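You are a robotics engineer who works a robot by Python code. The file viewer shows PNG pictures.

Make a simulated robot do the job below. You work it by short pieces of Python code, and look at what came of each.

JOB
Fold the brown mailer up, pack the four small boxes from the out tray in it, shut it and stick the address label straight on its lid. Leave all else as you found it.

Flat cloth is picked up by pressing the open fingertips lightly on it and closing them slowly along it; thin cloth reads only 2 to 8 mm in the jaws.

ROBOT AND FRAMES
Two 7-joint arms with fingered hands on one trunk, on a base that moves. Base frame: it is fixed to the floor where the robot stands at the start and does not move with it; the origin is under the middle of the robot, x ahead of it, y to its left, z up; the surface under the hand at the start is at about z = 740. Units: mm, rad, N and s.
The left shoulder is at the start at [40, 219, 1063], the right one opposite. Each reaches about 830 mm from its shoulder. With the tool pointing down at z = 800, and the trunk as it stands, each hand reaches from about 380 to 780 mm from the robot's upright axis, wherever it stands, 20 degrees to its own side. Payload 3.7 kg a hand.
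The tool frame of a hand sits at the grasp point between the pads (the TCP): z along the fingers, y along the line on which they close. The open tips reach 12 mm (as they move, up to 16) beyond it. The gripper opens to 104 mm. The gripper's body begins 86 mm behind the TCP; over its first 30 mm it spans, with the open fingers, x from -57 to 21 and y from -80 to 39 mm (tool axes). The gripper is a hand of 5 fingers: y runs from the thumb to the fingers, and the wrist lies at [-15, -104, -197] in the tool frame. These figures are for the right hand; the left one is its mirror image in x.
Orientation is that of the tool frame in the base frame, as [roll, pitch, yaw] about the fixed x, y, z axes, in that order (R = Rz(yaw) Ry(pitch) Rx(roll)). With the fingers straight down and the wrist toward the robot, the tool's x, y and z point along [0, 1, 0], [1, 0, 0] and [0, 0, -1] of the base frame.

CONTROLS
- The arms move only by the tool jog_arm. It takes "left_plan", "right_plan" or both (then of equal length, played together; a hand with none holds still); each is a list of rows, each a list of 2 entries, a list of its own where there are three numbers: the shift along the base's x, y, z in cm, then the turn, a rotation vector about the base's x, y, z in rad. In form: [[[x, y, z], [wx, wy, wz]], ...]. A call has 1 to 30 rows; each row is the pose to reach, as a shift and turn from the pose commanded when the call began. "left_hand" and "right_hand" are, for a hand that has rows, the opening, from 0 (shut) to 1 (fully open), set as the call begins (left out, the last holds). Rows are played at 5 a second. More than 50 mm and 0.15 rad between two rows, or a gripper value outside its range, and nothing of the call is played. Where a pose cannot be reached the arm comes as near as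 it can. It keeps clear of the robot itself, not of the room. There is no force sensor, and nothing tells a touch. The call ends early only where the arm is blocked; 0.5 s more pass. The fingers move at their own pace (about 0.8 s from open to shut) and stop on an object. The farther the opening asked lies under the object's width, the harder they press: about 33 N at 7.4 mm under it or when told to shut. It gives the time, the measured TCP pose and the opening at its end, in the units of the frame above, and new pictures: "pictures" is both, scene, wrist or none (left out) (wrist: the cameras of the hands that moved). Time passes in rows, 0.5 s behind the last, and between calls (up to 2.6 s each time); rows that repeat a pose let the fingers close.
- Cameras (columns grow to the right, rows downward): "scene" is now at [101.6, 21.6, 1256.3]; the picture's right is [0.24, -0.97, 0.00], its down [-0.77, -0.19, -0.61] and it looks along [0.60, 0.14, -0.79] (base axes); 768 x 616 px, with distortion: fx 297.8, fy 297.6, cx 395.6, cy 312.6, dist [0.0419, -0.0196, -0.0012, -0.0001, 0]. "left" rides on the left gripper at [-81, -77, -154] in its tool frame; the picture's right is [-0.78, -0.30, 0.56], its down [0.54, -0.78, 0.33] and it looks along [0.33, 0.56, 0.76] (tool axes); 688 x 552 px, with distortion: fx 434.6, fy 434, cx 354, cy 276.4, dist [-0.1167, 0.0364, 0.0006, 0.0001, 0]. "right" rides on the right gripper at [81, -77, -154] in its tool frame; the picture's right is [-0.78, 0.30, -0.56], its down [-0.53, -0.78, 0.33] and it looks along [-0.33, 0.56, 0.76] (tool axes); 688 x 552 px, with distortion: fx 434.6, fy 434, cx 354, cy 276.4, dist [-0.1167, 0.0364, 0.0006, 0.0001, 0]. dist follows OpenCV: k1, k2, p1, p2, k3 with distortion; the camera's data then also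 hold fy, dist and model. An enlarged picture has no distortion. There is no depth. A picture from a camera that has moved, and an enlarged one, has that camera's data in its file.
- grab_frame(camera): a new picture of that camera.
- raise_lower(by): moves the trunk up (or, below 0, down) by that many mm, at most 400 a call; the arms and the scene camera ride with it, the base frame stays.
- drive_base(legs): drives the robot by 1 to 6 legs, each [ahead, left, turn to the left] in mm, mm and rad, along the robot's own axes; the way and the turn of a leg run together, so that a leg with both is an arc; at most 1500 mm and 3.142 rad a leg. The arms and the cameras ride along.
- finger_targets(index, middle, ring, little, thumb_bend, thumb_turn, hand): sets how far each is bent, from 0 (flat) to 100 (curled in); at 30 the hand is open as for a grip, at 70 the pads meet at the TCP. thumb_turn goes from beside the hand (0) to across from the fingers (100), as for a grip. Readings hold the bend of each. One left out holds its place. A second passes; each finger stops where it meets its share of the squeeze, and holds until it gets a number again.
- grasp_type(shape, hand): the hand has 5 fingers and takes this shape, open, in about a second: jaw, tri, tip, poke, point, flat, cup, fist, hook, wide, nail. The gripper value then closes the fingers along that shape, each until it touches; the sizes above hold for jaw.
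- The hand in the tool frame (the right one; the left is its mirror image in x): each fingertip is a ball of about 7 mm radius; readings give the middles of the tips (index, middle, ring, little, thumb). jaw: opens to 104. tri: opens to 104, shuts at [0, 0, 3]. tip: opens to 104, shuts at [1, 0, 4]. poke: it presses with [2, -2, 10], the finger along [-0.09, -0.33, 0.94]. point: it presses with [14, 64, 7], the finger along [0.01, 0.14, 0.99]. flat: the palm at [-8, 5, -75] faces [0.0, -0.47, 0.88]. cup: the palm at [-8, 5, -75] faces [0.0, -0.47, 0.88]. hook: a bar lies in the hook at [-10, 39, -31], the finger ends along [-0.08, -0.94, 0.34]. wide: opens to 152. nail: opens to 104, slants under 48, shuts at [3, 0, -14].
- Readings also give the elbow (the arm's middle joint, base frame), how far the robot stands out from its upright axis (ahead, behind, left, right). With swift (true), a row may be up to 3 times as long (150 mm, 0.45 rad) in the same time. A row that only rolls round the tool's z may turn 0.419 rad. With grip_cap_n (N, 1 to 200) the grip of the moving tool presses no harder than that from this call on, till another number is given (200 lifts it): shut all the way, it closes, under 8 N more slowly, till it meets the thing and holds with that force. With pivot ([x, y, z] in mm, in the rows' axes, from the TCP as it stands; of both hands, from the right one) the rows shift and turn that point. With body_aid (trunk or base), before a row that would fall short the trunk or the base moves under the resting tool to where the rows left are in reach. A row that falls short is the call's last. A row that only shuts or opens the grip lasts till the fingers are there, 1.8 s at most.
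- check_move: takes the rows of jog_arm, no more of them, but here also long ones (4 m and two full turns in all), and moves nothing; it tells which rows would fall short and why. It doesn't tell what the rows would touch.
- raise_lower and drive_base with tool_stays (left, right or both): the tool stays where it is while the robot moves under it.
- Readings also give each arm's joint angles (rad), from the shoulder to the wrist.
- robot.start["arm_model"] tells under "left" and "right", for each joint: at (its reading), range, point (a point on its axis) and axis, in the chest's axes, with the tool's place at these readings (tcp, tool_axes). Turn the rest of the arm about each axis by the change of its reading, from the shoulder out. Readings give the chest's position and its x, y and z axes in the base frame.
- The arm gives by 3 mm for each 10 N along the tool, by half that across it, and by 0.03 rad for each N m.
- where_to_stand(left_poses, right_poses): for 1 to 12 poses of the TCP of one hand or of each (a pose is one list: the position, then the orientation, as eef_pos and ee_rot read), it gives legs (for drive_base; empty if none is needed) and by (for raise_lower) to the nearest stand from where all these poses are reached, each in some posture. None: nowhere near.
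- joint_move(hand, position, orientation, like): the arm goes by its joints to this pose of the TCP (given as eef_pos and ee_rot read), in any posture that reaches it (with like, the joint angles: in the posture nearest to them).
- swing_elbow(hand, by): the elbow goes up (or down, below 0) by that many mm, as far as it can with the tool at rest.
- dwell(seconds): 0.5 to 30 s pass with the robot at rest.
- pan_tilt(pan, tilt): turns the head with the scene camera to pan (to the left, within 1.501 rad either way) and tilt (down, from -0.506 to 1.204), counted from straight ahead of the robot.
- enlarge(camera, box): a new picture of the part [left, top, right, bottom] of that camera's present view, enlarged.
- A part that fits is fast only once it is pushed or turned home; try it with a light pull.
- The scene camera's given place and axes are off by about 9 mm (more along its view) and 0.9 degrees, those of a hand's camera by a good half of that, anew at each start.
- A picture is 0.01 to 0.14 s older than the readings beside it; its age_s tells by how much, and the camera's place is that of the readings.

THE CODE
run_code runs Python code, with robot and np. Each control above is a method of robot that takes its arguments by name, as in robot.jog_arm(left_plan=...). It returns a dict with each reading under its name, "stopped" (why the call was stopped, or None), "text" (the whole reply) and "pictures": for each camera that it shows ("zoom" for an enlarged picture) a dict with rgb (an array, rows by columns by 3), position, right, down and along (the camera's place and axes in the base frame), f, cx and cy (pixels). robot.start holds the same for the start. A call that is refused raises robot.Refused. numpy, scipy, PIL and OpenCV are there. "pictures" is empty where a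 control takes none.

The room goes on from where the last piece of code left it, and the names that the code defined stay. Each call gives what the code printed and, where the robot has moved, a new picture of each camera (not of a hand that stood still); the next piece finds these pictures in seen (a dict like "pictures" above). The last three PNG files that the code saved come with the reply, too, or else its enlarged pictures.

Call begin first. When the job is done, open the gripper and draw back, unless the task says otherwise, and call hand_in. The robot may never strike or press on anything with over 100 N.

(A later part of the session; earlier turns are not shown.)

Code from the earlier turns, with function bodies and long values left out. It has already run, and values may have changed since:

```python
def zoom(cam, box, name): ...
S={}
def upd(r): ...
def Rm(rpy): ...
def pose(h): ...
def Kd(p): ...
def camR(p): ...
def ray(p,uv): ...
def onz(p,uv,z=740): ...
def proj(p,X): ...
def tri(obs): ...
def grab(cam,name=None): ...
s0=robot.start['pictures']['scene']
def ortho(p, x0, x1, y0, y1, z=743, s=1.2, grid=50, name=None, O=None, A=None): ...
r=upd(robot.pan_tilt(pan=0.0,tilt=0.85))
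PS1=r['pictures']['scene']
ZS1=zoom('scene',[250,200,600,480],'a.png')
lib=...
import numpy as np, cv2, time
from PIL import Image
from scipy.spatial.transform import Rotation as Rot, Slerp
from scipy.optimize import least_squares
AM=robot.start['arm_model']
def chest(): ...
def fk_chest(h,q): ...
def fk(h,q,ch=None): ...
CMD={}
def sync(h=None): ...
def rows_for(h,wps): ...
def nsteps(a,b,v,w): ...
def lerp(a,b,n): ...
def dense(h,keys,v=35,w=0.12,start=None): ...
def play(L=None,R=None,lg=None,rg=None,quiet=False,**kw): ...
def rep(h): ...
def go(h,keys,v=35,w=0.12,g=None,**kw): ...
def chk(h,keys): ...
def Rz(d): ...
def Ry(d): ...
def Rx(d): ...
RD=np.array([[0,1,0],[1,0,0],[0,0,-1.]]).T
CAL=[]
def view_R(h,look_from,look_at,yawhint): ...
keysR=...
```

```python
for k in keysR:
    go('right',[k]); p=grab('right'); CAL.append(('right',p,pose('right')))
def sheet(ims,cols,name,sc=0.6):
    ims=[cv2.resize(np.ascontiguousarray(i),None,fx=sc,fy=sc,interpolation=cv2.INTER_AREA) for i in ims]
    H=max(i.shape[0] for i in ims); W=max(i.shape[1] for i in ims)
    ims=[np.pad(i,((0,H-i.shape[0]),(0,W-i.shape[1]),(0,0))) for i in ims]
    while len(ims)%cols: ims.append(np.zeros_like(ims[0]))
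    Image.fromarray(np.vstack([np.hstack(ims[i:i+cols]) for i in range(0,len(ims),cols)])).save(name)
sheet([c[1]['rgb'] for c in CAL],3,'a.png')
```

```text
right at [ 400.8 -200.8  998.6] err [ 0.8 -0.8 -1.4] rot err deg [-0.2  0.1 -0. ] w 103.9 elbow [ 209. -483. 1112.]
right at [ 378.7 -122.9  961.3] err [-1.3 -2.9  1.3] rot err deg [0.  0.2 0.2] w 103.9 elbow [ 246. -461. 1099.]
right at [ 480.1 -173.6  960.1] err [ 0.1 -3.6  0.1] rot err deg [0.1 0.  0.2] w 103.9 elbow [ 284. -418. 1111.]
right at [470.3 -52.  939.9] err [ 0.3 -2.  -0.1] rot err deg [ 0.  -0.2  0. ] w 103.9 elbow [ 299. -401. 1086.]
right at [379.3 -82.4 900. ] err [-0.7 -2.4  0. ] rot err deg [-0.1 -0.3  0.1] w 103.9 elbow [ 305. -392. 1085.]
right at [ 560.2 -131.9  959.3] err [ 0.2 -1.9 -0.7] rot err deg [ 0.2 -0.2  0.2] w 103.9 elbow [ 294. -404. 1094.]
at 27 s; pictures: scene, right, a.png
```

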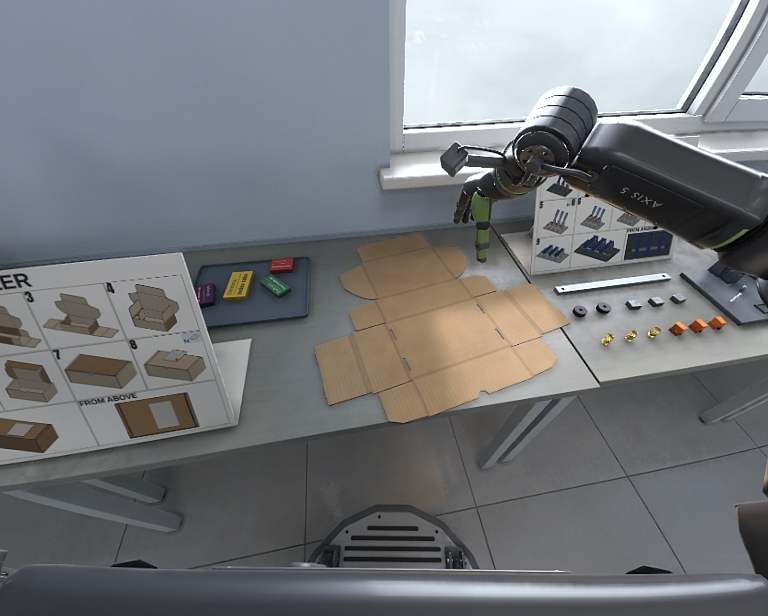

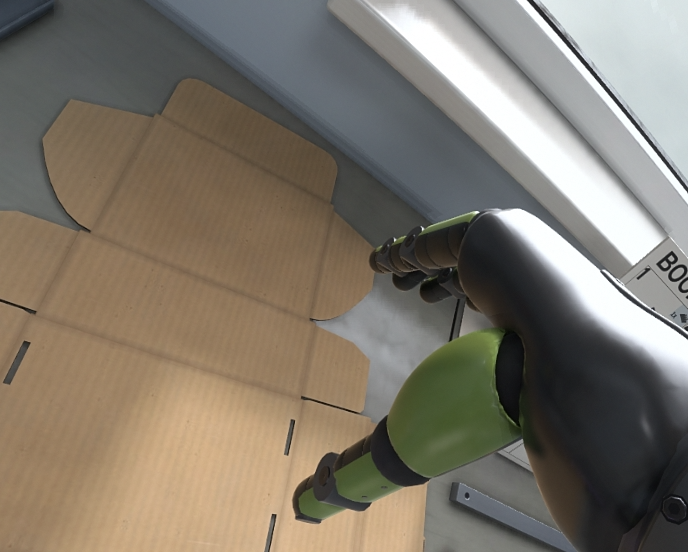

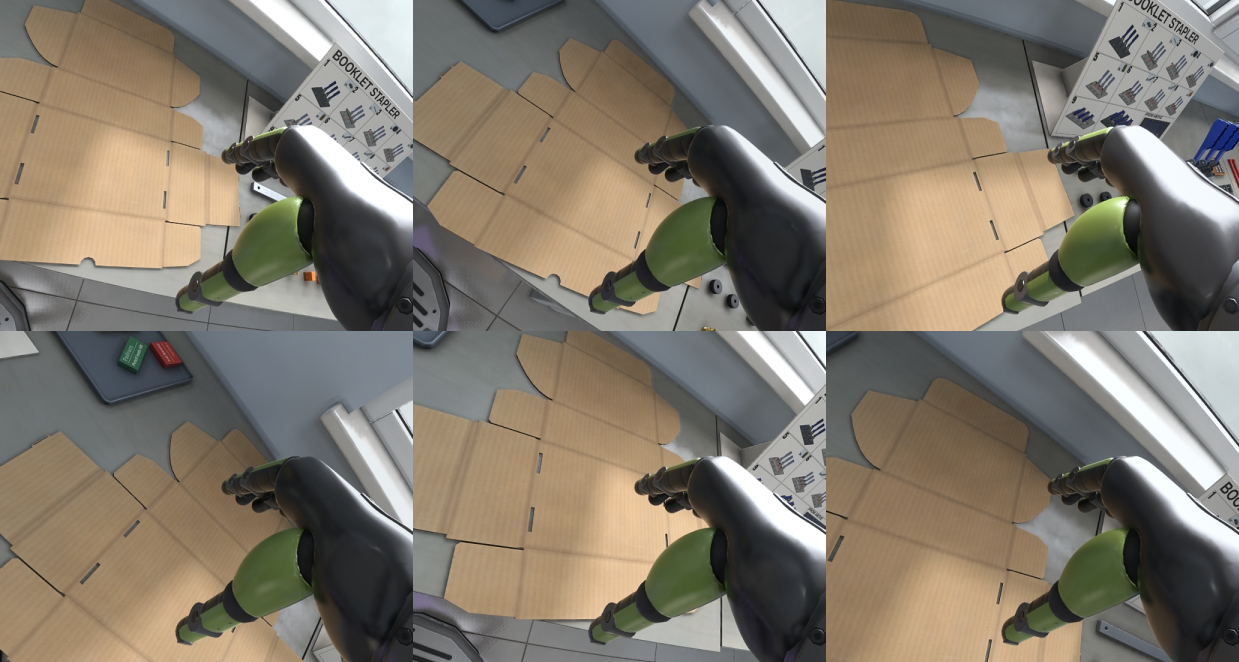

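```python
go('right',[((400,-250,1080),RD)])
r=upd(robot.drive_base(legs=[[0,-150,0],[0,0,0.168]]))
print(S['robot x, y, heading'],S['stopped'],S['left_eef_pos'],S['right_eef_pos'])
sync()
keysL=[((380,60,1080),Rz(10)@RD),((380,30,980),Rz(10)@RD),((400,-40,960),Rz(-15)@RD),((480,0,950),Rz(30)@RD),((450,-90,930),Rz(-20)@RD),((560,0,960),Rz(10)@RD)]
print(chk('left',keysL))
```

```text
right at [ 401.1 -251.8 1079.8] err [ 1.1 -1.8 -0.2] rot err deg [0.3 0.1 0.4] w 103.9 elbow [ 178. -497. 1130.]
[-2.2, -148.5, 0.166] None [290.7, 368.3, 1135.8] [437.5, -330.8, 1078.9]
left hand would fall short: row 4, 5, 6 (row 4: joint 1, 2 at its end (1 is at the shoulder); short by 67.0 mm and 0.593 rad; another posture of the arm reaches the last pose; with body_aid the robot looks for a place from which the rows are in reach)
left fingertips at the last pose, as now bent (base frame): [[618.0, 4.0, 957.0], [616.0, 21.0, 956.0], [614.0, 38.0, 960.0], [608.0, 52.0, 979.0], [502.0, -10.0, 958.0]]
at 32 s; pictures: scene, right, left
```

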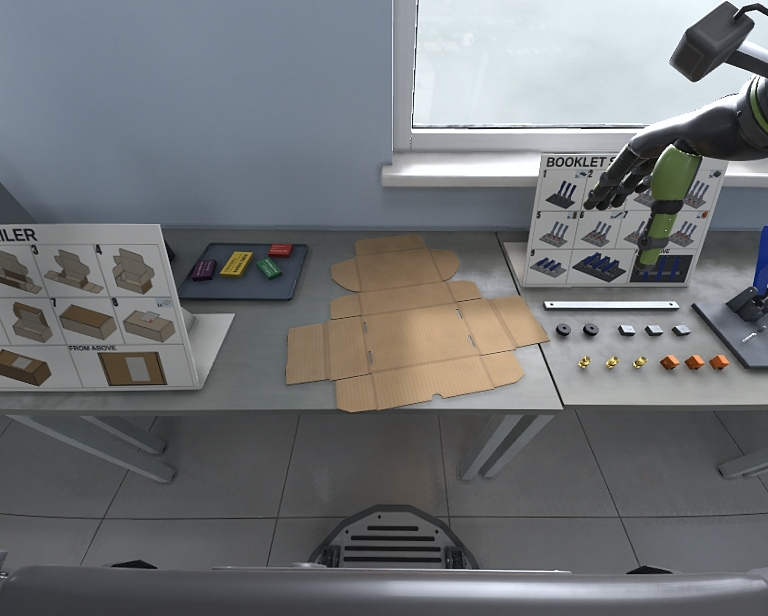

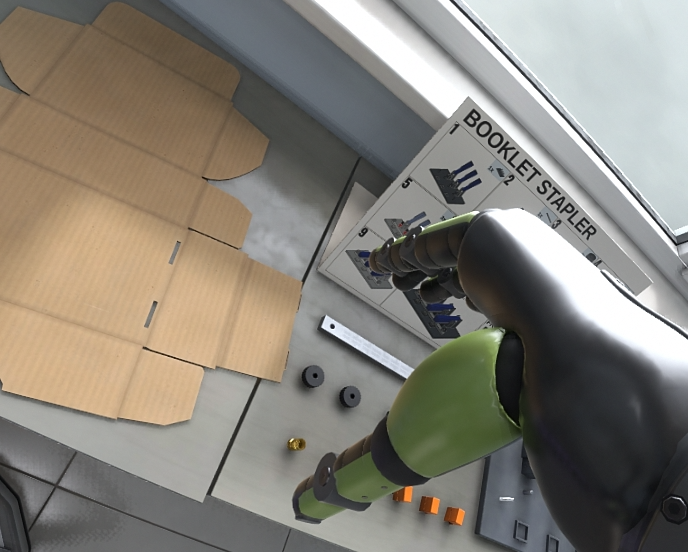

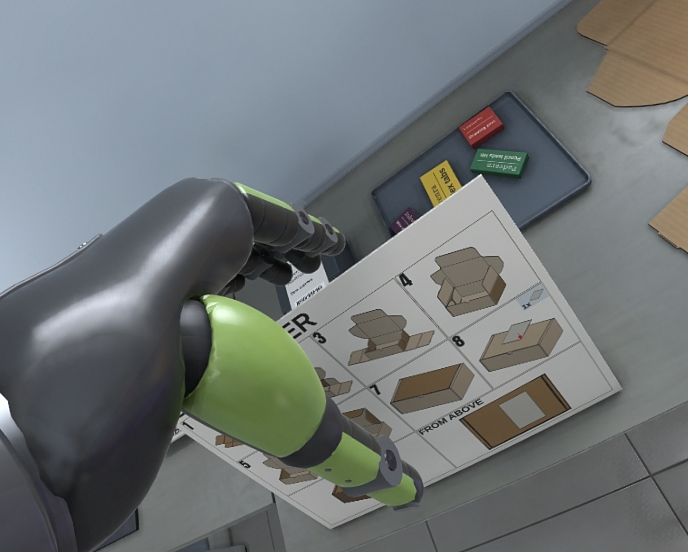

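```python
lib=r'''
LIM={h:np.array(AM[h]['range']) for h in AM}
def ik(h,p,R,q0,ch=None,it=80,center=0.15,elz=None):
    q=np.array(q0,float); lo,hi=LIM[h].T; mid=(lo+hi)/2; hw=(hi-lo)/2
    for i in range(it):
        pp,RR,pts,ax=fk(h,q,ch)
        e=np.r_[(p-pp)/300,Rot.from_matrix(R@RR.T).as_rotvec()]
        J=np.vstack([np.cross(ax,pp-pts).T/300,ax.T])
        Jp=J.T@np.linalg.inv(J@J.T+1e-3*np.eye(6))
        u=(q-mid)/hw
        g=-center*u**5*3
        if elz is not None:
            je=np.zeros(7); je[:3]=np.cross(ax[:3],pts[3]-pts[:3])[:,2]
            g=g+je*(elz-pts[3][2])/1e5*0.5
        dq=Jp@e+(np.eye(7)-np.linalg.pinv(J)@J)@g*(1 if i<it-8 else 0)
        m=np.abs(dq).max()
        if m>0.3: dq*=0.3/m
        q=np.clip(q+dq,lo+0.02,hi-0.02)
    pp,RR,pts,ax=fk(h,q,ch)
    err=np.linalg.norm(p-pp)+300*Rot.from_matrix(R@RR.T).magnitude()
    return q,err,min((q-lo).min(),(hi-q).min()),pts
def ikall(h,p,R,n=14,ch=None,show=True,**kw):
    rng=np.random.default_rng(0); out=[]
    for i in range(n):
        q0=np.array([rng.uniform(0,2),rng.uniform(0.2,1.5),rng.uniform(-1.8,0.8),rng.uniform(1,2.2),rng.uniform(-2.3,2.3),rng.uniform(-1.6,1.6),rng.uniform(-2.5,2.5)])
        q,e,m,pts=ik(h,np.array(p,float),R,q0,ch,**kw)
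        if e<3 and not any(np.abs(q-o[0]).max()<0.5 for o in out): out.append((q,m,pts))
    out.sort(key=lambda o:-o[1])
    if show:
        for q,m,pts in out: print('  q',' '.join('%.2f'%x for x in q),'margin %.2f'%m,'elbow',np.round(pts[3]),'wrist',np.round(pts[5]))
    return out
def jmove(h,p,R,like=None):
    a=dict(hand=h,position=[float(x) for x in p],orientation=[float(x) for x in Rot.from_matrix(R).as_euler('xyz')])
    if like is not None: a['like']=[float(x) for x in like]
    r=upd(robot.joint_move(**a)); sync(h)
    print(h,'jmove',r['stopped'],pose(h)[0],np.round(S[h+'_joint angles'],2).tolist(),'elbow',S[h+'_elbow']); return r
'''
open('lib2.py','w').write(lib); exec(lib)
print(S['left_joint angles'],S['right_joint angles'],S['chest position'])
for k in [keysL[0],keysL[3],((480,-60,760),Rz(10)@RD),((480,-60,760),Rz(-50)@RD)]:
    print(k[0]); ikall('left',*k)
```

```text
[0.105, 1.803, 0.616, 1.679, 1.777, -1.611, 0.239] [1.984, 1.115, -1.23, 2.103, -1.592, 1.735, -2.171] [1.2, -147.7, 1061.7]
(380, 60, 1080)
  q 2.27 0.80 -1.59 2.07 -1.53 1.57 -1.86 margin 0.44 elbow [ 146.  313. 1214.] wrist [ 274.   57. 1277.]
  q 2.24 0.80 -1.56 2.07 1.60 -1.59 1.28 margin 0.42 elbow [ 150.  314. 1210.] wrist [ 275.   57. 1277.]
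  q -0.48 2.42 1.08 2.07 -1.36 1.26 -1.90 margin 0.15 elbow [  93.  287. 1280.] wrist [ 274.   57. 1277.]
(480, 0, 950)
  q 2.05 0.39 -1.86 1.83 -1.80 1.49 -1.36 margin 0.52 elbow [ 252.  219. 1196.] wrist [ 382.  -39. 1147.]
  q 1.98 0.40 -1.78 1.83 1.29 -1.55 1.77 margin 0.46 elbow [ 257.  224. 1179.] wrist [ 382.  -39. 1147.]
(480, -60, 760)
  q 1.57 0.30 -1.92 1.81 -2.33 1.27 -1.40 margin 0.53 elbow [ 294.  201. 1057.] wrist [375. -63. 957.]
  q 1.04 0.32 -1.30 1.81 0.47 -1.60 1.31 margin 0.41 elbow [253. 200. 913.] wrist [375. -63. 957.]
  q 0.41 -0.21 -0.49 1.81 2.84 1.68 -2.73 margin 0.02 elbow [152.  23. 786.] wrist [374. -63. 957.]
(480, -60, 760)
  q 1.09 0.50 -1.26 1.68 1.12 -1.03 0.06 margin 0.83 elbow [233. 251. 935.] wrist [424.  30. 957.]
  q 0.63 0.16 -0.55 1.69 -2.41 1.51 2.83 margin 0.17 elbow [194. 147. 819.] wrist [424.  30. 957.]
  q 1.58 0.49 -1.93 1.69 -1.77 0.58 -2.88 margin 0.12 elbow [ 265.  254. 1059.] wrist [424.  30. 957.]
at 32 s; pictures: none, as the robot has not moved
```

```python
go('left',[((350,150,1160),Rz(10)@RD)])
print(S['left_joint angles'])
jmove('left',(400,60,1120),Rz(10)@RD,like=[2.2,0.85,-1.45,2.05,1.6,-1.6,1.28])
print(chk('left',keysL))
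```

```text
left at [ 349.8  150.6 1159.6] err [-0.2  0.6 -0.4] rot err deg [-0.   0.1  0.1] w 103.8 elbow [   5.  302. 1284.]
[-0.113, 2.32, 0.784, 1.901, 2.033, -1.306, 0.808]
Traceback (most recent call last):
  File "code13", line 3, in <module>
    jmove('left',(400,60,1120),Rz(10)@RD,like=[2.2,0.85,-1.45,2.05,1.6,-1.6,1.28])
    ~~~~~^^^^^^^^^^^^^^^^^^^^^^^^^^^^^^^^^^^^^^^^^^^^^^^^^^^^^^^^^^^^^^^^^^^^^^^^^
Refused: it found no way there; nothing moved
at 34 s; pictures: scene, left
```

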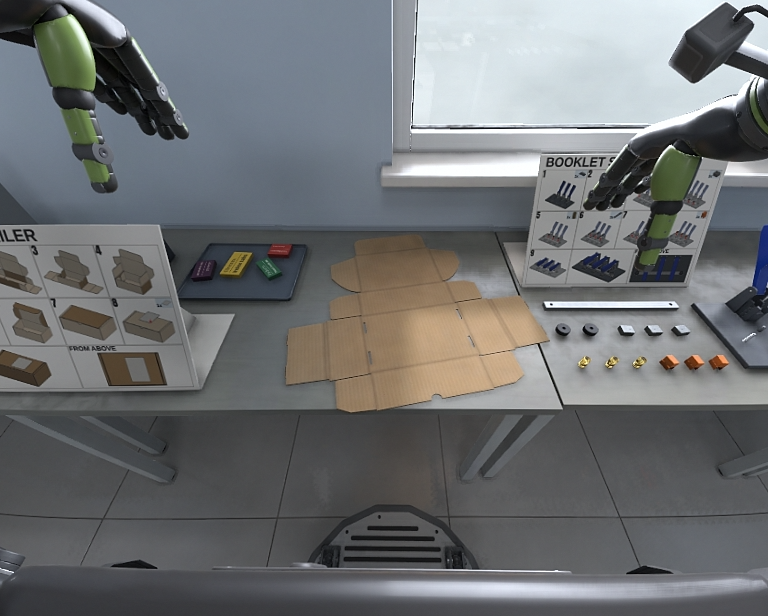

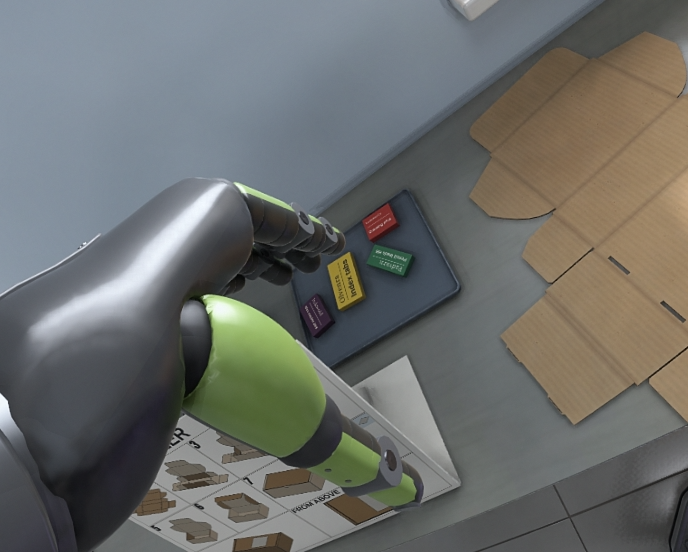

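```python
go('left',[((330,230,1100),Rz(0)@RD)])
print(S['left_joint angles'])
r=upd(robot.swing_elbow(hand='left',by=-200)); print(r['stopped'],S['left_joint angles'],S['left_elbow']); rep('left')
```

```text
left at [ 329.6  231.6 1098.8] err [-0.4  1.6 -1.2] rot err deg [ 0.1  0.1 -0.2] w 103.8 elbow [ -23.  366. 1193.]
[-0.059, 1.958, 0.656, 1.991, 1.895, -1.321, 0.485]
None [-1.086, 1.848, 1.89, 1.986, 1.681, -1.679, 0.565] [39.2, 382.4, 1117.9]
left at [ 329.8  232.1 1099.1] err [-0.2  2.1 -0.9] rot err deg [-0.1 -0.1  0. ] w 103.8 elbow [  39.  382. 1118.]
at 37 s; pictures: scene, left
```

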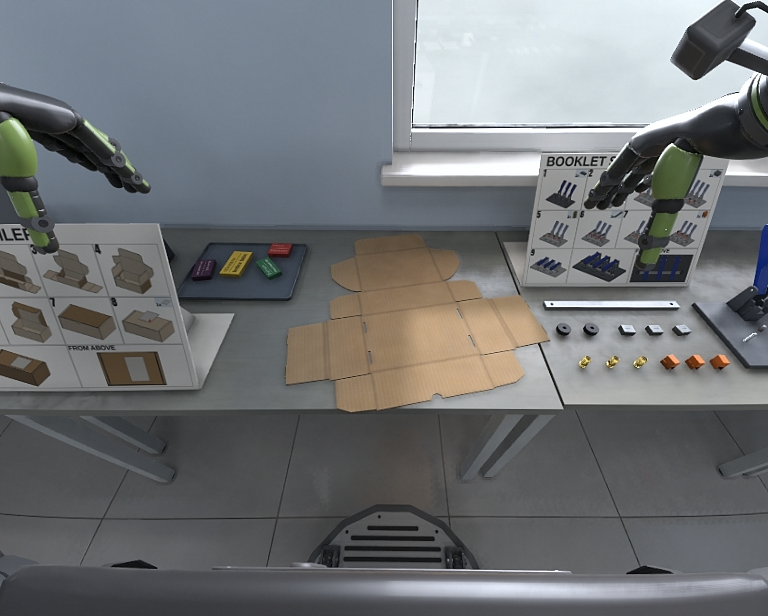

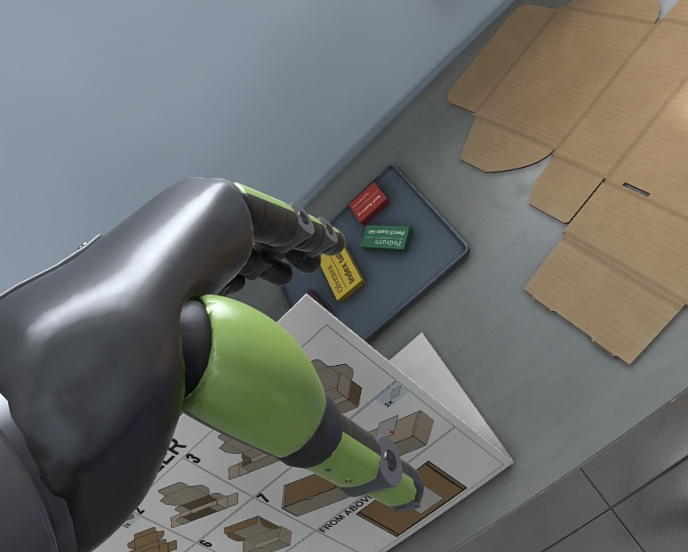

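```python
q=np.array(S['left_joint angles'])
for qq in ([0.2,1.5,0.5,2.2,1.65,-1.5,0.6],[0.4,1.3,0.3,2.2,1.6,-1.6,0.7],[1.0,1.2,-0.4,2.15,1.6,-1.6,0.8],[1.6,0.9,-1.1,2.1,1.5,-1.6,1.0]):
    p,R,pts,_=fk('left',qq); print(qq,p,R[:,2],pts[3],pts[5])
```

```text
[0.2, 1.5, 0.5, 2.2, 1.65, -1.5, 0.6] [ 300.2  242.6 1037.9] [ 0.1 -0.1 -1. ] [ -31.2  388.2 1052.6] [ 178.8  274.2 1223. ]
[0.4, 1.3, 0.3, 2.2, 1.6, -1.6, 0.7] [ 307.4  224.6 1009.2] [ 0.  -0.3 -1. ] [ -1.2 383.4 996.3] [ 193.1  283.4 1192.2]
[1.0, 1.2, -0.4, 2.15, 1.6, -1.6, 0.8] [339.1 163.2 995.7] [-0.1 -0.3 -0.9] [  64.6  380.  1011.3] [ 252.6  239.3 1187.3]
[1.6, 0.9, -1.1, 2.1, 1.5, -1.6, 1.0] [380.3  65.1 992.3] [-0.2 -0.1 -1. ] [ 170.5  341.7 1077. ] [ 309.4  113.7 1198.7]
at 37 s; pictures: none, as the robot has not moved
```

```python
for qq in ([0.2,1.5,0.5,2.2,1.65,-1.5,0.6],[1.0,1.25,-0.35,2.15,1.6,-1.5,0.8],[1.6,0.9,-1.1,2.1,1.5,-1.6,1.0]):
    p,R,pts,_=fk('left',qq); jmove('left',p,R,like=qq)
print(chk('left',keysL[1:]))
```

```text
left jmove None [ 299.3  243.4 1037.7] [-1.18, 1.57, 1.89, 2.17, 1.7, -1.48, 0.61] elbow [-33.7, 388.5, 1059.7]
left jmove None [ 349.5  171.1 1010.7] [0.98, 1.24, -0.33, 2.16, 1.59, -1.51, 0.8] elbow [56.0, 383.8, 1004.2]
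left jmove None [381.1  63.8 984.6] [1.63, 0.89, -1.12, 2.09, 1.51, -1.6, 1.01] elbow [170.1, 339.9, 1070.8]
every row is in reach
left fingertips at the last pose, as now bent (base frame): [[618.0, 5.0, 956.0], [616.0, 22.0, 955.0], [614.0, 39.0, 959.0], [609.0, 54.0, 978.0], [502.0, -9.0, 957.0]]
at 48 s; pictures: scene, left
```

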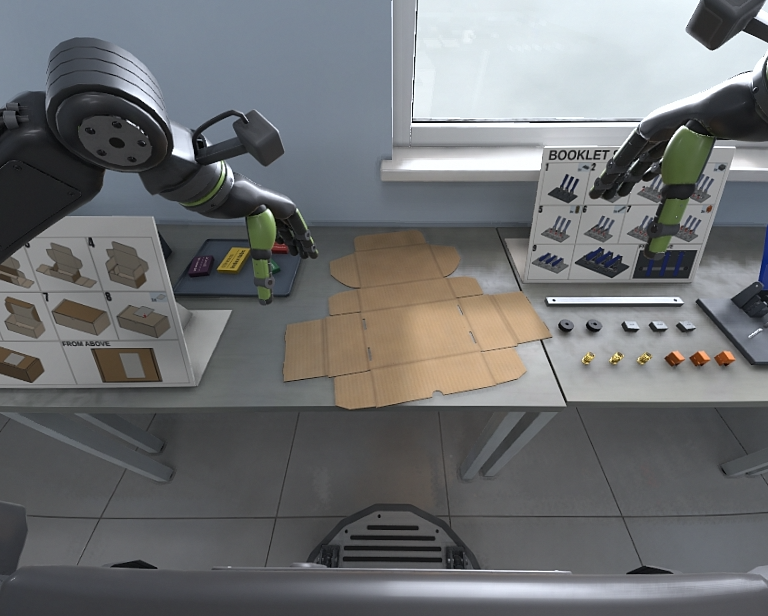

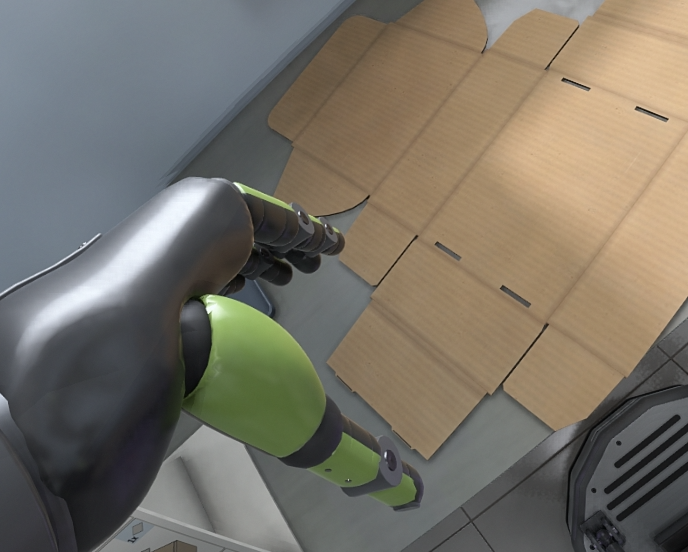

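```python
CAL.append(('left',seen['left'],pose('left')))
CAL.append(('right',grab('right'),pose('right')))
for k in keysL[1:]:
    go('left',[k]); p=grab('left'); CAL.append(('left',p,pose('left')))
go('left',[((380,80,1000),Rz(10)@RD)])
CAL.append(('right',robot.start['pictures']['right'],(np.array(robot.start['right_eef_pos']),Rm(robot.start['right_ee_rot']))))
PS2=grab('scene')
print(len(CAL),S['left_joint angles'],S['chest position'])
ims=[ortho(c[1],290,890,-400,200,s=0.6,grid=100) for c in CAL]
sheet(ims[:15],5,'a.png',sc=0.75)
```

```text
left at [378.7  30.9 977.9] err [-1.3  0.9 -2.1] rot err deg [-0.3 -0.  -0. ] w 103.8 elbow [ 217.  307. 1089.]
left at [399.8 -38.3 958.4] err [-0.2  1.7 -1.6] rot err deg [-0.2  0.2 -0.2] w 103.8 elbow [ 245.  281. 1076.]
left at [479.7   1.5 949. ] err [-0.3  1.5 -1. ] rot err deg [-0.5  0.1 -0.3] w 103.8 elbow [ 273.  234. 1104.]
left at [450.5 -89.4 928. ] err [ 0.5  0.6 -2. ] rot err deg [-0.3  0.2 -0.2] w 103.8 elbow [ 273.  239. 1078.]
left at [559.2   1.  959.7] err [-0.8  1.  -0.3] rot err deg [-0.3 -0.2 -0.3] w 103.8 elbow [ 274.  228. 1103.]
left at [ 378.9   81.1 1000. ] err [-1.1  1.1  0. ] rot err deg [-0.3 -0.  -0.2] w 103.8 elbow [ 165.  337. 1112.]
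14 [1.848, 0.887, -1.3, 2.217, 1.374, -1.689, 1.29] [0.4, -148.5, 1045.8]
at 59 s; pictures: scene, left, a.png
```

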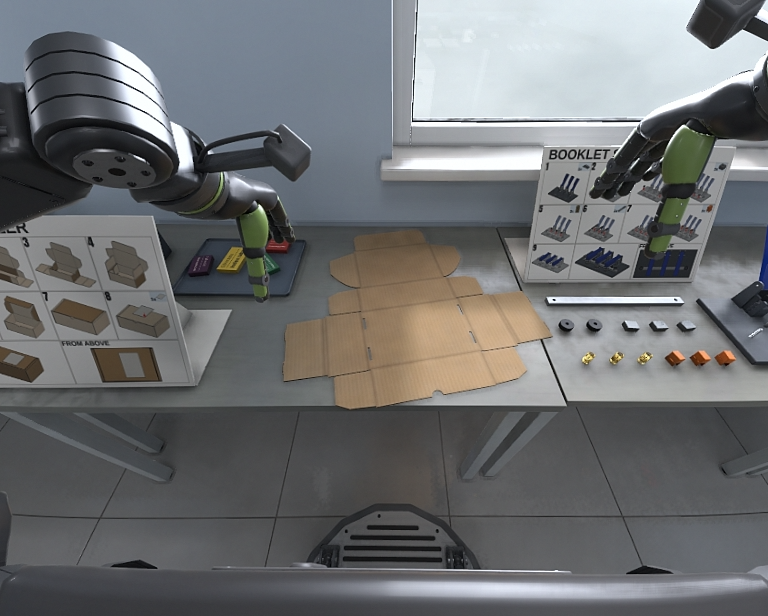

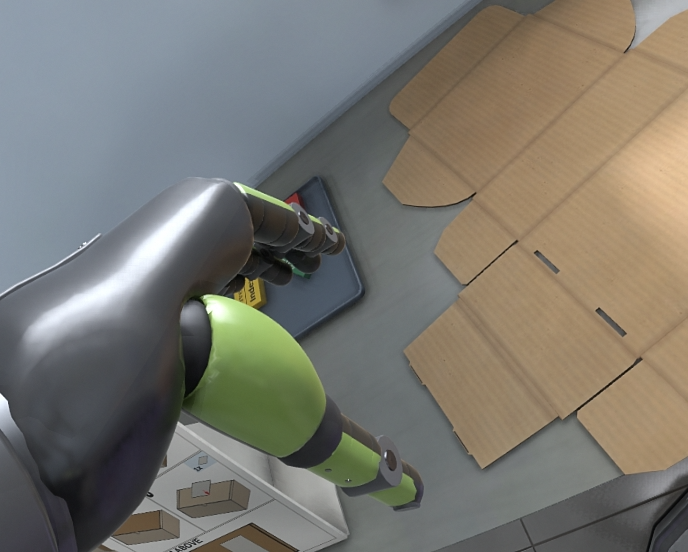

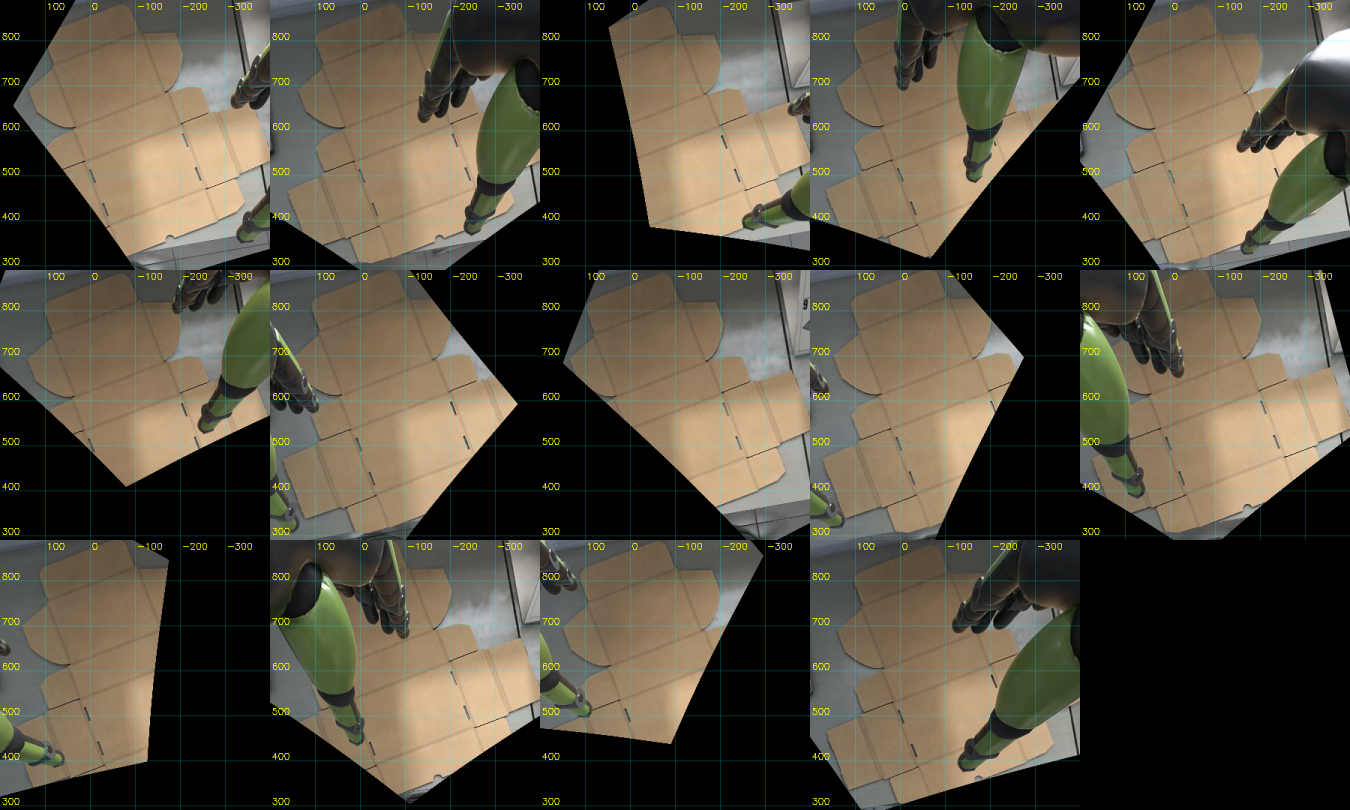

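```python
F={'slotLB':(364,604),'slotLF':(407,714),'slotRB':(667,489),'slotRF':(710,599),'LinB':(118,651),'LinF':(192,843),'LsF':(308,809),'LsB':(228,599),
'eLF1':(327,808),'eLF2':(356,886),'eLF3':(395,890),'fwL':(460,872),'notch':(617,803),'fwR':(773,752),'eRF3':(835,723),'eRF2':(861,692),'eRF1':(832,618),'RsF':(845,602),'RinF':(953,553),'RinB':(881,362),
'eRB1':(745,398),'eRB2':(720,319),'cRB':(655,434),'cRF':(736,649),'cLF':(420,769),'cLB':(338,554),'eLB1':(243,586),'eLB2':(211,512),'dL1':(181,390),'dL2':(154,315),'dL3':(235,243),'dR1':(662,208),'dR2':(636,138),'dR3':(518,131),'tL':(217,135),'tR':(473,45),'hL':(308,441),'hR':(603,331)}
FX={k:np.array([900-v[1]/1.5,250-v[0]/1.5,743.]) for k,v in F.items()}
def feat(im):
    im=im.astype('f4')+8
    ch=(im[...,0]-im[...,2])/im.sum(-1)*4
    g=np.log(im.mean(-1))
    return cv2.GaussianBlur(np.dstack([ch,g*0.6]).astype('f4'),(0,0),1.0)
def patch(p,X,r,s=2): return ortho(p,X[0]-r,X[0]+r,X[1]-r,X[1]+r,z=X[2],s=s,grid=0)
def match(ref,Xr,p,X,r=16,sr=14,s=2):
    T=patch(ref,Xr,r,s); I=patch(p,X,r+sr,s)
    res=cv2.matchTemplate(feat(I),feat(T),cv2.TM_CCOEFF_NORMED)
    _,mx,_,(j,i)=cv2.minMaxLoc(res)
    if not(0<i<res.shape[0]-1 and 0<j<res.shape[1]-1): return None
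    if (I[i:i+T.shape[0],j:j+T.shape[1]].sum(-1)==0).any(): return None
    di=0.5*(res[i-1,j]-res[i+1,j])/(res[i-1,j]-2*res[i,j]+res[i+1,j]); dj=0.5*(res[i,j-1]-res[i,j+1])/(res[i,j-1]-2*res[i,j]+res[i,j+1])
    W=X+np.array([sr-(i+di)/s,sr-(j+dj)/s,0]); return proj(p,W)[0],mx
VIEWS=[(c[0],c[1]) for c in CAL]+[('scene',ZS1),('scene',PS2),('scene',s0)]
OBS=[]
for vi,(c,p) in enumerate(VIEWS):
    for k,X in FX.items():
        m=match(ZS1,X,p,X)
        if m and m[1]>0.78: OBS.append((vi,k,m[0]))
print(len(OBS))
DEL={'left':np.zeros(6),'right':np.zeros(6),'scene':np.zeros(6)}
def corr(p,cam,d=None):
    d=DEL[cam] if d is None else d
    R=camR(p); U,_,Vt=np.linalg.svd(R); R=U@Vt
    q=dict(p); q['position']=np.array(p['position'])+R@d[:3]
    R2=R@Rot.from_rotvec(d[3:]).as_matrix(); q['right'],q['down'],q['along']=R2.T
    return q
keys=list(FX)
def ba(OBS,X0,D0):
    nv=len(VIEWS)
    byv=[[(keys.index(k),uv) for v,k,uv in OBS if v==vi] for vi in range(nv)]
    def un(x): return {c:x[6*i:6*i+6]*[1,1,1,.001,.001,.001] for i,c in enumerate(DEL)}, x[18:18+6*nv].reshape(-1,6)*[1,1,1,.001,.001,.001], x[18+6*nv:].reshape(-1,3)
    def f(x):
        D,E,X=un(x); r=[]
        for vi,(c,p) in enumerate(VIEWS):
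            if not byv[vi]: continue
            q=corr(p,c,D[c]+E[vi]); idx=[a for a,b in byv[vi]]
            r.append(((proj(q,X[idx])-np.array([b for a,b in byv[vi]]))*(435/p['f'] if p['f']>500 else 1)).ravel()/0.6)
        return np.concatenate(r+[x[:18]/np.tile([5,5,5,9,9,9],3),(x[18:18+6*nv].reshape(-1,6)/[.4,.4,.4,1.2,1.2,1.2]).ravel(),(X[:,2]-743)/30,(X[:,:2]-X0[:,:2]).ravel()/100])
    x0=np.r_[np.concatenate([D0[c]*[1,1,1,1000,1000,1000] for c in DEL]),np.zeros(6*nv),X0.ravel()]
    s=least_squares(f,x0,loss='soft_l1',f_scale=1.5,max_nfev=25)
    D,E,X=un(s.x); r=s.fun[:2*len(OBS)]*0.6
    print('median px',np.median(np.abs(r)),'p90',np.percentile(np.abs(r),90)); return D,E,X
D,E,X=ba(OBS,np.array([FX[k] for k in keys]),DEL)
for c in D: print(c,D[c][:3],np.degrees(D[c][3:])*10,'(0.1deg)')
for k,x in zip(keys,X): print(k,x,sum(o[1]==k for o in OBS),end='; ')
```

```text
255
median px 0.11573469933065826 p90 0.4405720181739383
left [2.2 4.7 1.6] [-2.  -1.5 -3.4] (0.1deg)
right [-2.  -4.1 -5.5] [ 1.4 -4.1 -2.4] (0.1deg)
scene [  2.2  -1.7 -14.2] [-0.7  0.2 -5.5] (0.1deg)
slotLB [498.1   5.2 742.2] 12; slotLF [423.3 -24.7 741.7] 12; slotRB [ 578.7 -201.4  743.6] 5; slotRF [ 505.2 -232.1  741.2] 4; LinB [463.6 172.2 742.6] 9; LinF [333.7 121.2 742.1] 3; LsF [357.6  42.3 741.8] 8; LsB [500.9  97.9 741.1] 10; eLF1 [358.3  29.3 742.3] 8; eLF2 [305.9   9.6 740.2] 4; eLF3 [303.1 -18.3 742.9] 7; fwL [316.5 -62.  738.8] 7; notch [ 364.8 -169.4  740.8] 2; fwR [ 401.5 -276.4  739.7] 2; eRF3 [ 420.8 -318.8  741.4] 3; eRF2 [ 442.4 -336.6  741.1] 3; eRF1 [ 495.2 -317.6  738.5] 2; RsF [ 503.1 -324.6  743. ] 2; RinF [ 540.6 -400.9  739.2] 2; RinB [ 674.5 -351.4  737. ] 2; eRB1 [ 642.5 -254.5  741.6] 6; eRB2 [ 698.4 -238.1  739.9] 4; cRB [ 616.6 -193.2  742.9] 7; cRF [ 467.  -246.7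  750.2] 2; cLF [385.8 -34.2 742. ] 8; cLB [531.8  22.9 742.1] 11; eLB1 [509.   87.6 742.3] 10; eLB2 [560.  110.1 740.8] 11; dL1 [642.4 131.  741.9] 11; dL2 [692.4 149.4 742.7] 10; dL3 [742.9  94.9 741.9] 14; dR1 [ 777.1 -198.6  736.9] 7; dR2 [ 818.8 -178.6  741.9] 5; dR3 [823.3 -97.8 741.3] 9; tL [816.3 107.7 742.1] 9; tR [880.3 -66.8 742. ] 8; hL [608.4  43.9 742.4] 12; hR [ 688.2 -157.3  740.8] 4;
at 59 s; pictures: none, as the robot has not moved
```

```python
for it in range(2):
    CV=[corr(p,c,D[c]+E[i]) for i,(c,p) in enumerate(VIEWS)]
    OBS=[]
    for k,x in zip(keys,X):
        x=x.copy(); x[2]=742
        for vi,p in enumerate(CV):
            m=match(CV[14],x,p,x,r=14,sr=5,s=2.5)
            if m and m[1]>0.70: OBS.append((vi,k,m[0]))
    print(len(OBS)); D,E,X=ba(OBS,X,D)
DEL=D
for c in D: print(c,D[c][:3],np.degrees(D[c][3:])*10,'(0.1deg)')
print(X[:,2])
FXc=dict(zip(keys,X))
CV=[corr(p,c,D[c]+E[i]) for i,(c,p) in enumerate(VIEWS)]
O=(FXc['slotLB']+FXc['slotLF']+FXc['slotRB']+FXc['slotRF'])/4
d=(FXc['slotLB']+FXc['slotLF']-FXc['slotRB']-FXc['slotRF']); yaw=np.degrees(np.arctan2(-d[0],d[1])); print(O,yaw,np.linalg.norm(d)/2)
OB=np.array([O[0],O[1],739.]); AB=Rz(yaw)
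ortho(CV[14],-175,400,-305,305,z=3,s=1.8,grid=25,O=OB,A=AB,name='a.png');
```

```text
352
median px 0.10588862128000187 p90 0.33579713594409
350
median px 0.09889722913004562 p90 0.37154154091355457
left [2.2 3.8 1.8] [-3.  -1.3 -2.6] (0.1deg)
right [-2.9 -4.  -5.2] [ 1.4 -3.4 -1.9] (0.1deg)
scene [  1.7  -1.9 -14. ] [-1.   0.6 -5.5] (0.1deg)
[741.7 741.4 742.2 741.4 742.1 742.1 742.  741.2 741.8 739.2 741.9 741.1 742.1 742.  741.5 741.9 741.9 742.  741.6 739.3 741.6 742.1 741.7 742.1 741.3 741.8
 741.9 740.9 741.9 742.1 741.5 741.3 742.  741.4 742.3 742.1 741.3 740.9]
[ 501.7 -113.   741.7] 21.55642913336551 223.12609920183658
at 59 s; pictures: a.png
```

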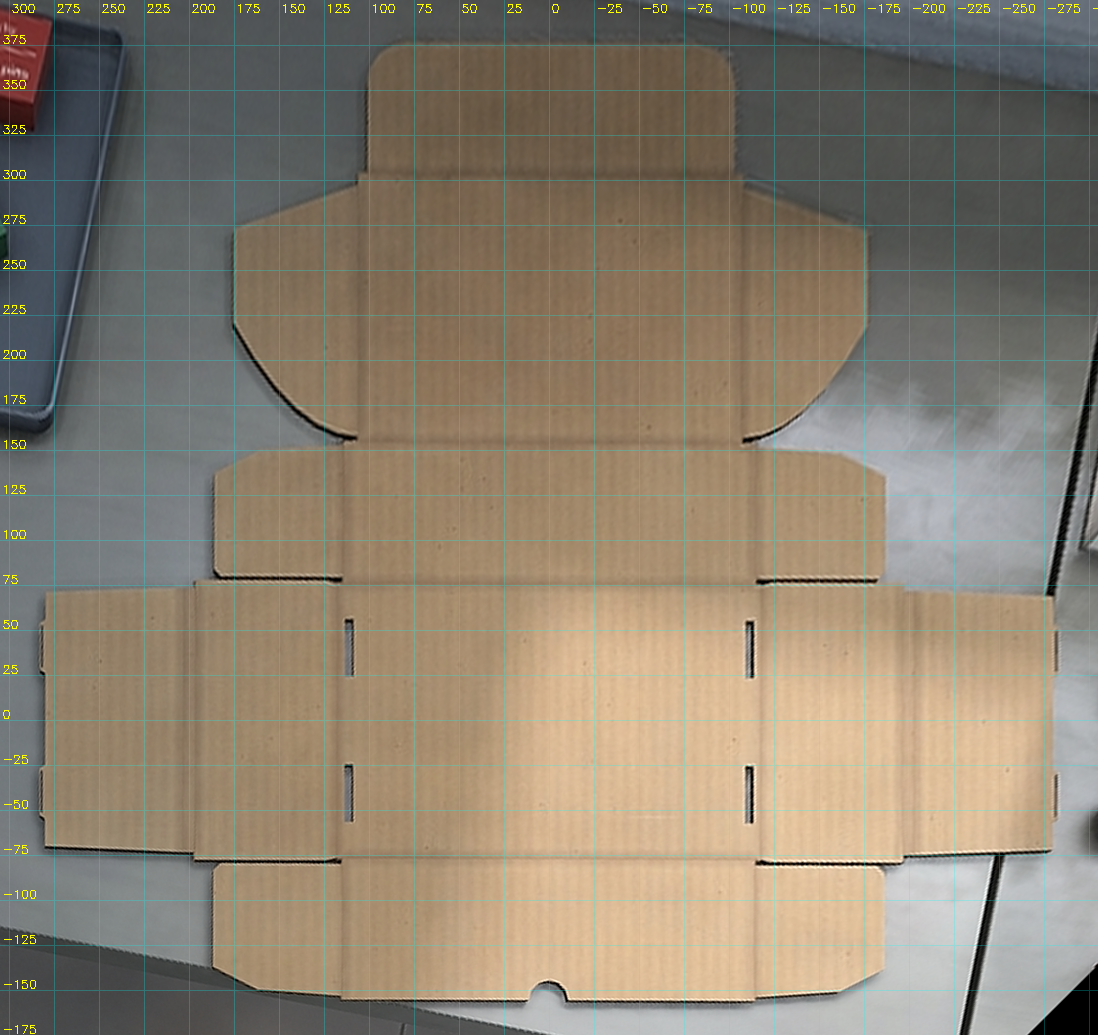

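```python
def cp(cam,p=None): return corr(p if p is not None else grab(cam),cam)
def czoom(cam,box,name=None):
    r=robot.enlarge(camera=cam, box=[int(b) for b in box]); p=r['pictures']['zoom']
    if name: Image.fromarray(p['rgb']).save(name)
    return corr(p,cam)
go('right',[((450,-230,950),Rz(10)@RD)])
TIP={}
for b in (0,15,30,45,60,70,85,100):
    r=upd(robot.finger_targets(hand='right',index=b,middle=b,ring=b,little=b,thumb_bend=0,thumb_turn=0))
    TIP[b]=np.array(S['right_fingertips']); print(b,S['right_bend'],S['right_fingertips'])
robot.finger_targets(hand='right',index=0,middle=0,ring=0,little=0)
for tt in (0,50,100):
    for b in (0,30,70,100):
        r=upd(robot.finger_targets(hand='right',thumb_bend=b,thumb_turn=tt)); print(tt,b,S['right_bend'][4:],S['right_fingertips'][4])
for sh in ('poke','point','flat','cup','hook','tip','tri','nail'):
    r=upd(robot.grasp_type(shape=sh,hand='right')); print(sh,S['right_bend'],S['right_fingertips'])
```

```text
right at [ 450.8 -229.1  951.4] err [0.8 0.9 1.4] rot err deg [-0.1  0.3  0. ] w 103.9 elbow [ 322. -550. 1110.]
0 [12.0, 4.0, 0.0, 8.0, 12.0, 61.0] [[9.5, 82.7, -10.5], [-10.3, 101.0, -15.2], [-32.7, 97.6, -23.2], [-51.3, 71.5, -30.1], [54.7, -72.4, -18.3]]
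15 [16.0, 15.0, 7.0, 15.0, 11.0, 16.0] [[9.0, 76.2, -6.4], [-10.0, 85.4, -2.7], [-29.6, 87.9, -12.5], [-47.4, 66.7, -26.3], [102.2, -52.7, -68.1]]
30 [31.0, 30.0, 19.0, 31.0, 0.0, 2.0] [[8.1, 58.7, 3.0], [-10.9, 58.6, 4.1], [-28.1, 74.2, -4.0], [-44.0, 56.6, -19.3], [106.7, -46.5, -88.7]]
45 [45.0, 45.0, 42.0, 43.0, 0.0, 2.0] [[5.9, 37.9, 4.4], [-11.1, 40.2, 3.2], [-26.8, 43.1, 0.4], [-43.8, 42.7, -13.0], [106.7, -46.5, -88.7]]
60 [60.0, 60.0, 60.0, 45.0, 0.0, 2.0] [[6.3, 20.6, 4.0], [-10.7, 19.7, 4.6], [-28.3, 20.2, -0.2], [-46.6, 39.0, -11.1], [106.7, -46.5, -88.7]]
70 [69.0, 70.0, 70.0, 58.0, 0.0, 2.0] [[6.3, 7.4, 3.9], [-11.2, 6.9, 3.8], [-28.2, 7.1, 0.8], [-42.3, 21.5, -9.7], [106.7, -46.5, -88.7]]
85 [80.0, 83.0, 82.0, 64.0, 0.0, 2.0] [[4.8, -12.7, -12.8], [-9.7, -12.9, -22.6], [-23.6, -15.1, -23.8], [-41.4, 12.0, -8.9], [106.7, -46.5, -88.7]]
100 [90.0, 96.0, 95.0, 74.0, 0.0, 2.0] [[3.9, -17.8, -37.8], [-8.8, -13.4, -50.5], [-24.1, -17.7, -53.9], [-39.3, -3.6, -13.9], [106.7, -46.5, -88.7]]
0 0 [0.0, 2.0] [106.7, -46.5, -88.7]
0 30 [35.0, 3.0] [108.4, -27.9, -80.4]
0 70 [77.0, 15.0] [92.0, 13.9, -59.4]
0 100 [100.0, 10.0] [39.3, 42.7, -49.2]
50 0 [19.0, 41.0] [80.0, -64.3, -33.3]
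50 30 [31.0, 50.0] [71.1, -56.1, -20.3]
50 70 [32.0, 50.0] [62.5, -18.0, -9.7]
50 100 [100.0, 26.0] [34.4, 36.0, -37.3]
100 0 [11.0, 50.0] [67.7, -71.2, -25.0]
100 30 [32.0, 99.0] [3.3, -59.6, 1.4]
100 70 [22.0, 100.0] [-1.3, -12.9, 5.3]
100 100 [76.0, 86.0] [5.0, 16.2, -4.7]
poke [66.0, 90.0, 91.0, 92.0, 100.0, 95.0] [[1.1, 6.5, 4.5], [-8.5, -2.6, -42.8], [-24.4, -7.2, -49.3], [-38.8, -9.7, -56.9], [10.5, 0.5, -37.9]]
point [26.0, 98.0, 98.0, 97.0, 100.0, 58.0] [[13.8, 67.7, -2.3], [-8.7, -8.1, -53.8], [-25.0, -9.8, -58.6], [-37.2, -10.3, -61.8], [17.5, 32.8, -27.9]]
flat [3.0, 3.0, 5.0, 15.0, 33.0, 17.0] [[11.1, 94.8, -22.1], [-11.1, 101.7, -14.8], [-31.7, 92.5, -18.3], [-57.0, 67.2, -27.3], [41.1, 55.5, -47.5]]
cup [0.0, 0.0, 0.0, 0.0, 72.0, 14.0] [[19.7, 98.9, -29.0], [-9.5, 108.9, -23.8], [-37.6, 100.4, -26.8], [-63.4, 76.3, -39.2], [51.5, 43.2, -36.3]]
hook [58.0, 50.0, 53.0, 62.0, 74.0, 10.0] [[7.9, 33.9, -14.8], [-10.3, 38.2, -9.7], [-28.0, 35.4, -13.8], [-47.0, 25.7, -28.5], [49.3, 49.6, -43.9]]
tip [31.0, 91.0, 92.0, 92.0, 33.0, 94.0] [[0.3, 57.7, 1.9], [-9.0, -2.2, -43.7], [-24.5, -6.0, -50.9], [-37.9, -6.7, -56.1], [5.4, -53.5, 3.4]]
tri [31.0, 34.0, 95.0, 96.0, 35.0, 97.0] [[8.5, 58.9, 3.1], [-8.7, 54.0, 4.2], [-25.5, -7.5, -55.7], [-37.2, -8.2, -62.1], [-0.1, -59.3, 0.8]]
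nail [30.0, 90.0, 95.0, 96.0, 35.0, 97.0] [[0.7, 58.6, 2.2], [-8.8, -3.0, -40.9], [-25.5, -7.5, -55.7], [-37.2, -8.2, -62.1], [-0.1, -59.3, 0.8]]
at 96 s; pictures: scene, right
```

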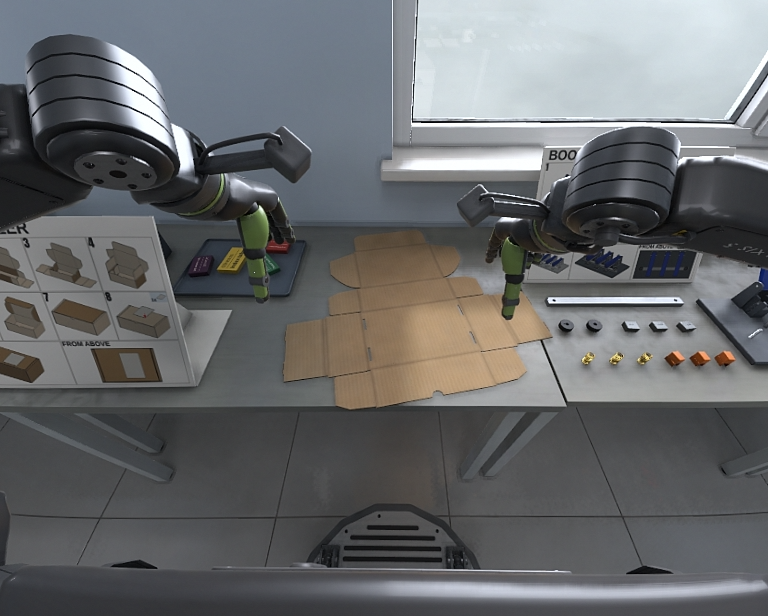

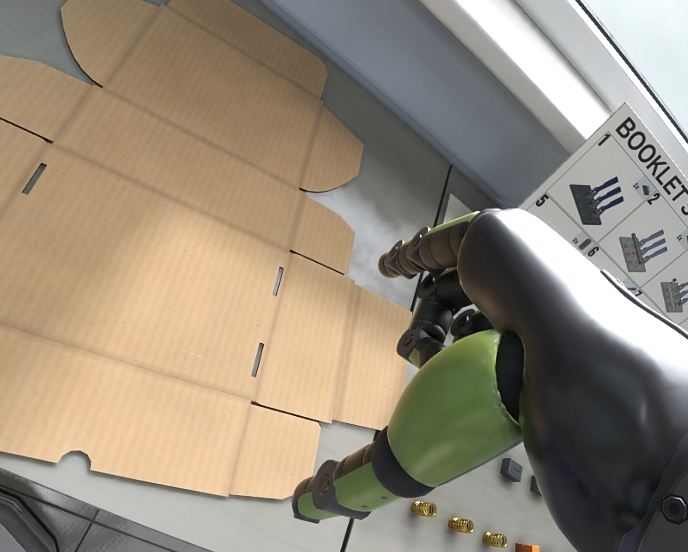

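```python
A10=Rz(9.6)
Rv=A10@Ry(30)@Rz(90)@RD
k=[((420,-160,1000),Rz(60)@RD),((400,-130,1020),Rv)]
print(chk('right',k))
```

```text
right hand would fall short: row 2 (row 2: joint 7 at its end (1 is at the shoulder); short by 19.0 mm and 0.419 rad; another posture of the arm reaches the last pose; with body_aid the robot looks for a place from which the rows are in reach)
right fingertips at the last pose, as now bent (base frame): [[389.0, -73.0, 1018.0], [431.0, -128.0, 1056.0], [449.0, -128.0, 1056.0], [463.0, -127.0, 1056.0], [409.0, -188.0, 1020.0]]
at 98 s; pictures: scene
```

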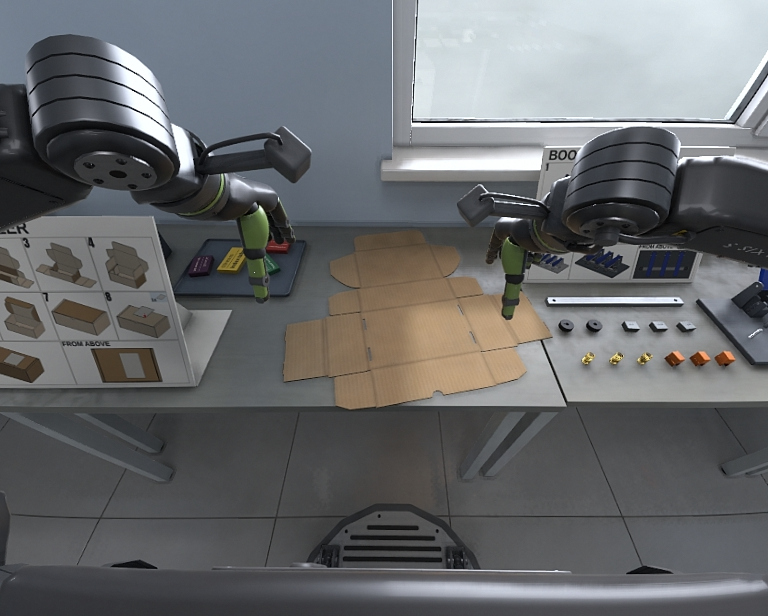

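```python
go('right',[((420,-250,1040),Rz(40)@RD)]); print(S['right_joint angles'])
o=ikall('right',(400,-130,1020),Rv)
o=ikall('right',(420,-200,1040),Rz(70)@RD)
```

```text
right at [ 418.9 -249.4 1040.8] err [-1.1  0.6  0.8] rot err deg [ 0.3 -0.1  0.3] w 96.3 elbow [ 282. -586. 1118.]
[1.925, 1.028, -1.267, 2.124, -1.464, 1.449, -2.503]
  q 2.06 0.50 -1.91 1.40 -0.35 1.39 2.50 margin 0.50 elbow [ 352. -450. 1177.] wrist [ 527. -214. 1183.]
  q 1.56 0.47 -1.09 1.40 2.23 -1.68 -0.26 margin 0.33 elbow [ 385. -436. 1054.] wrist [ 527. -214. 1183.]
  q 1.81 0.88 -1.20 1.95 1.87 -1.37 0.11 margin 0.57 elbow [ 321. -554. 1105.] wrist [ 398. -303. 1237.]
  q -0.30 2.54 0.56 1.95 -0.36 0.72 2.59 margin 0.03 elbow [ 201. -511. 1298.] wrist [ 398. -303. 1237.]
at 102 s; pictures: scene, right
```

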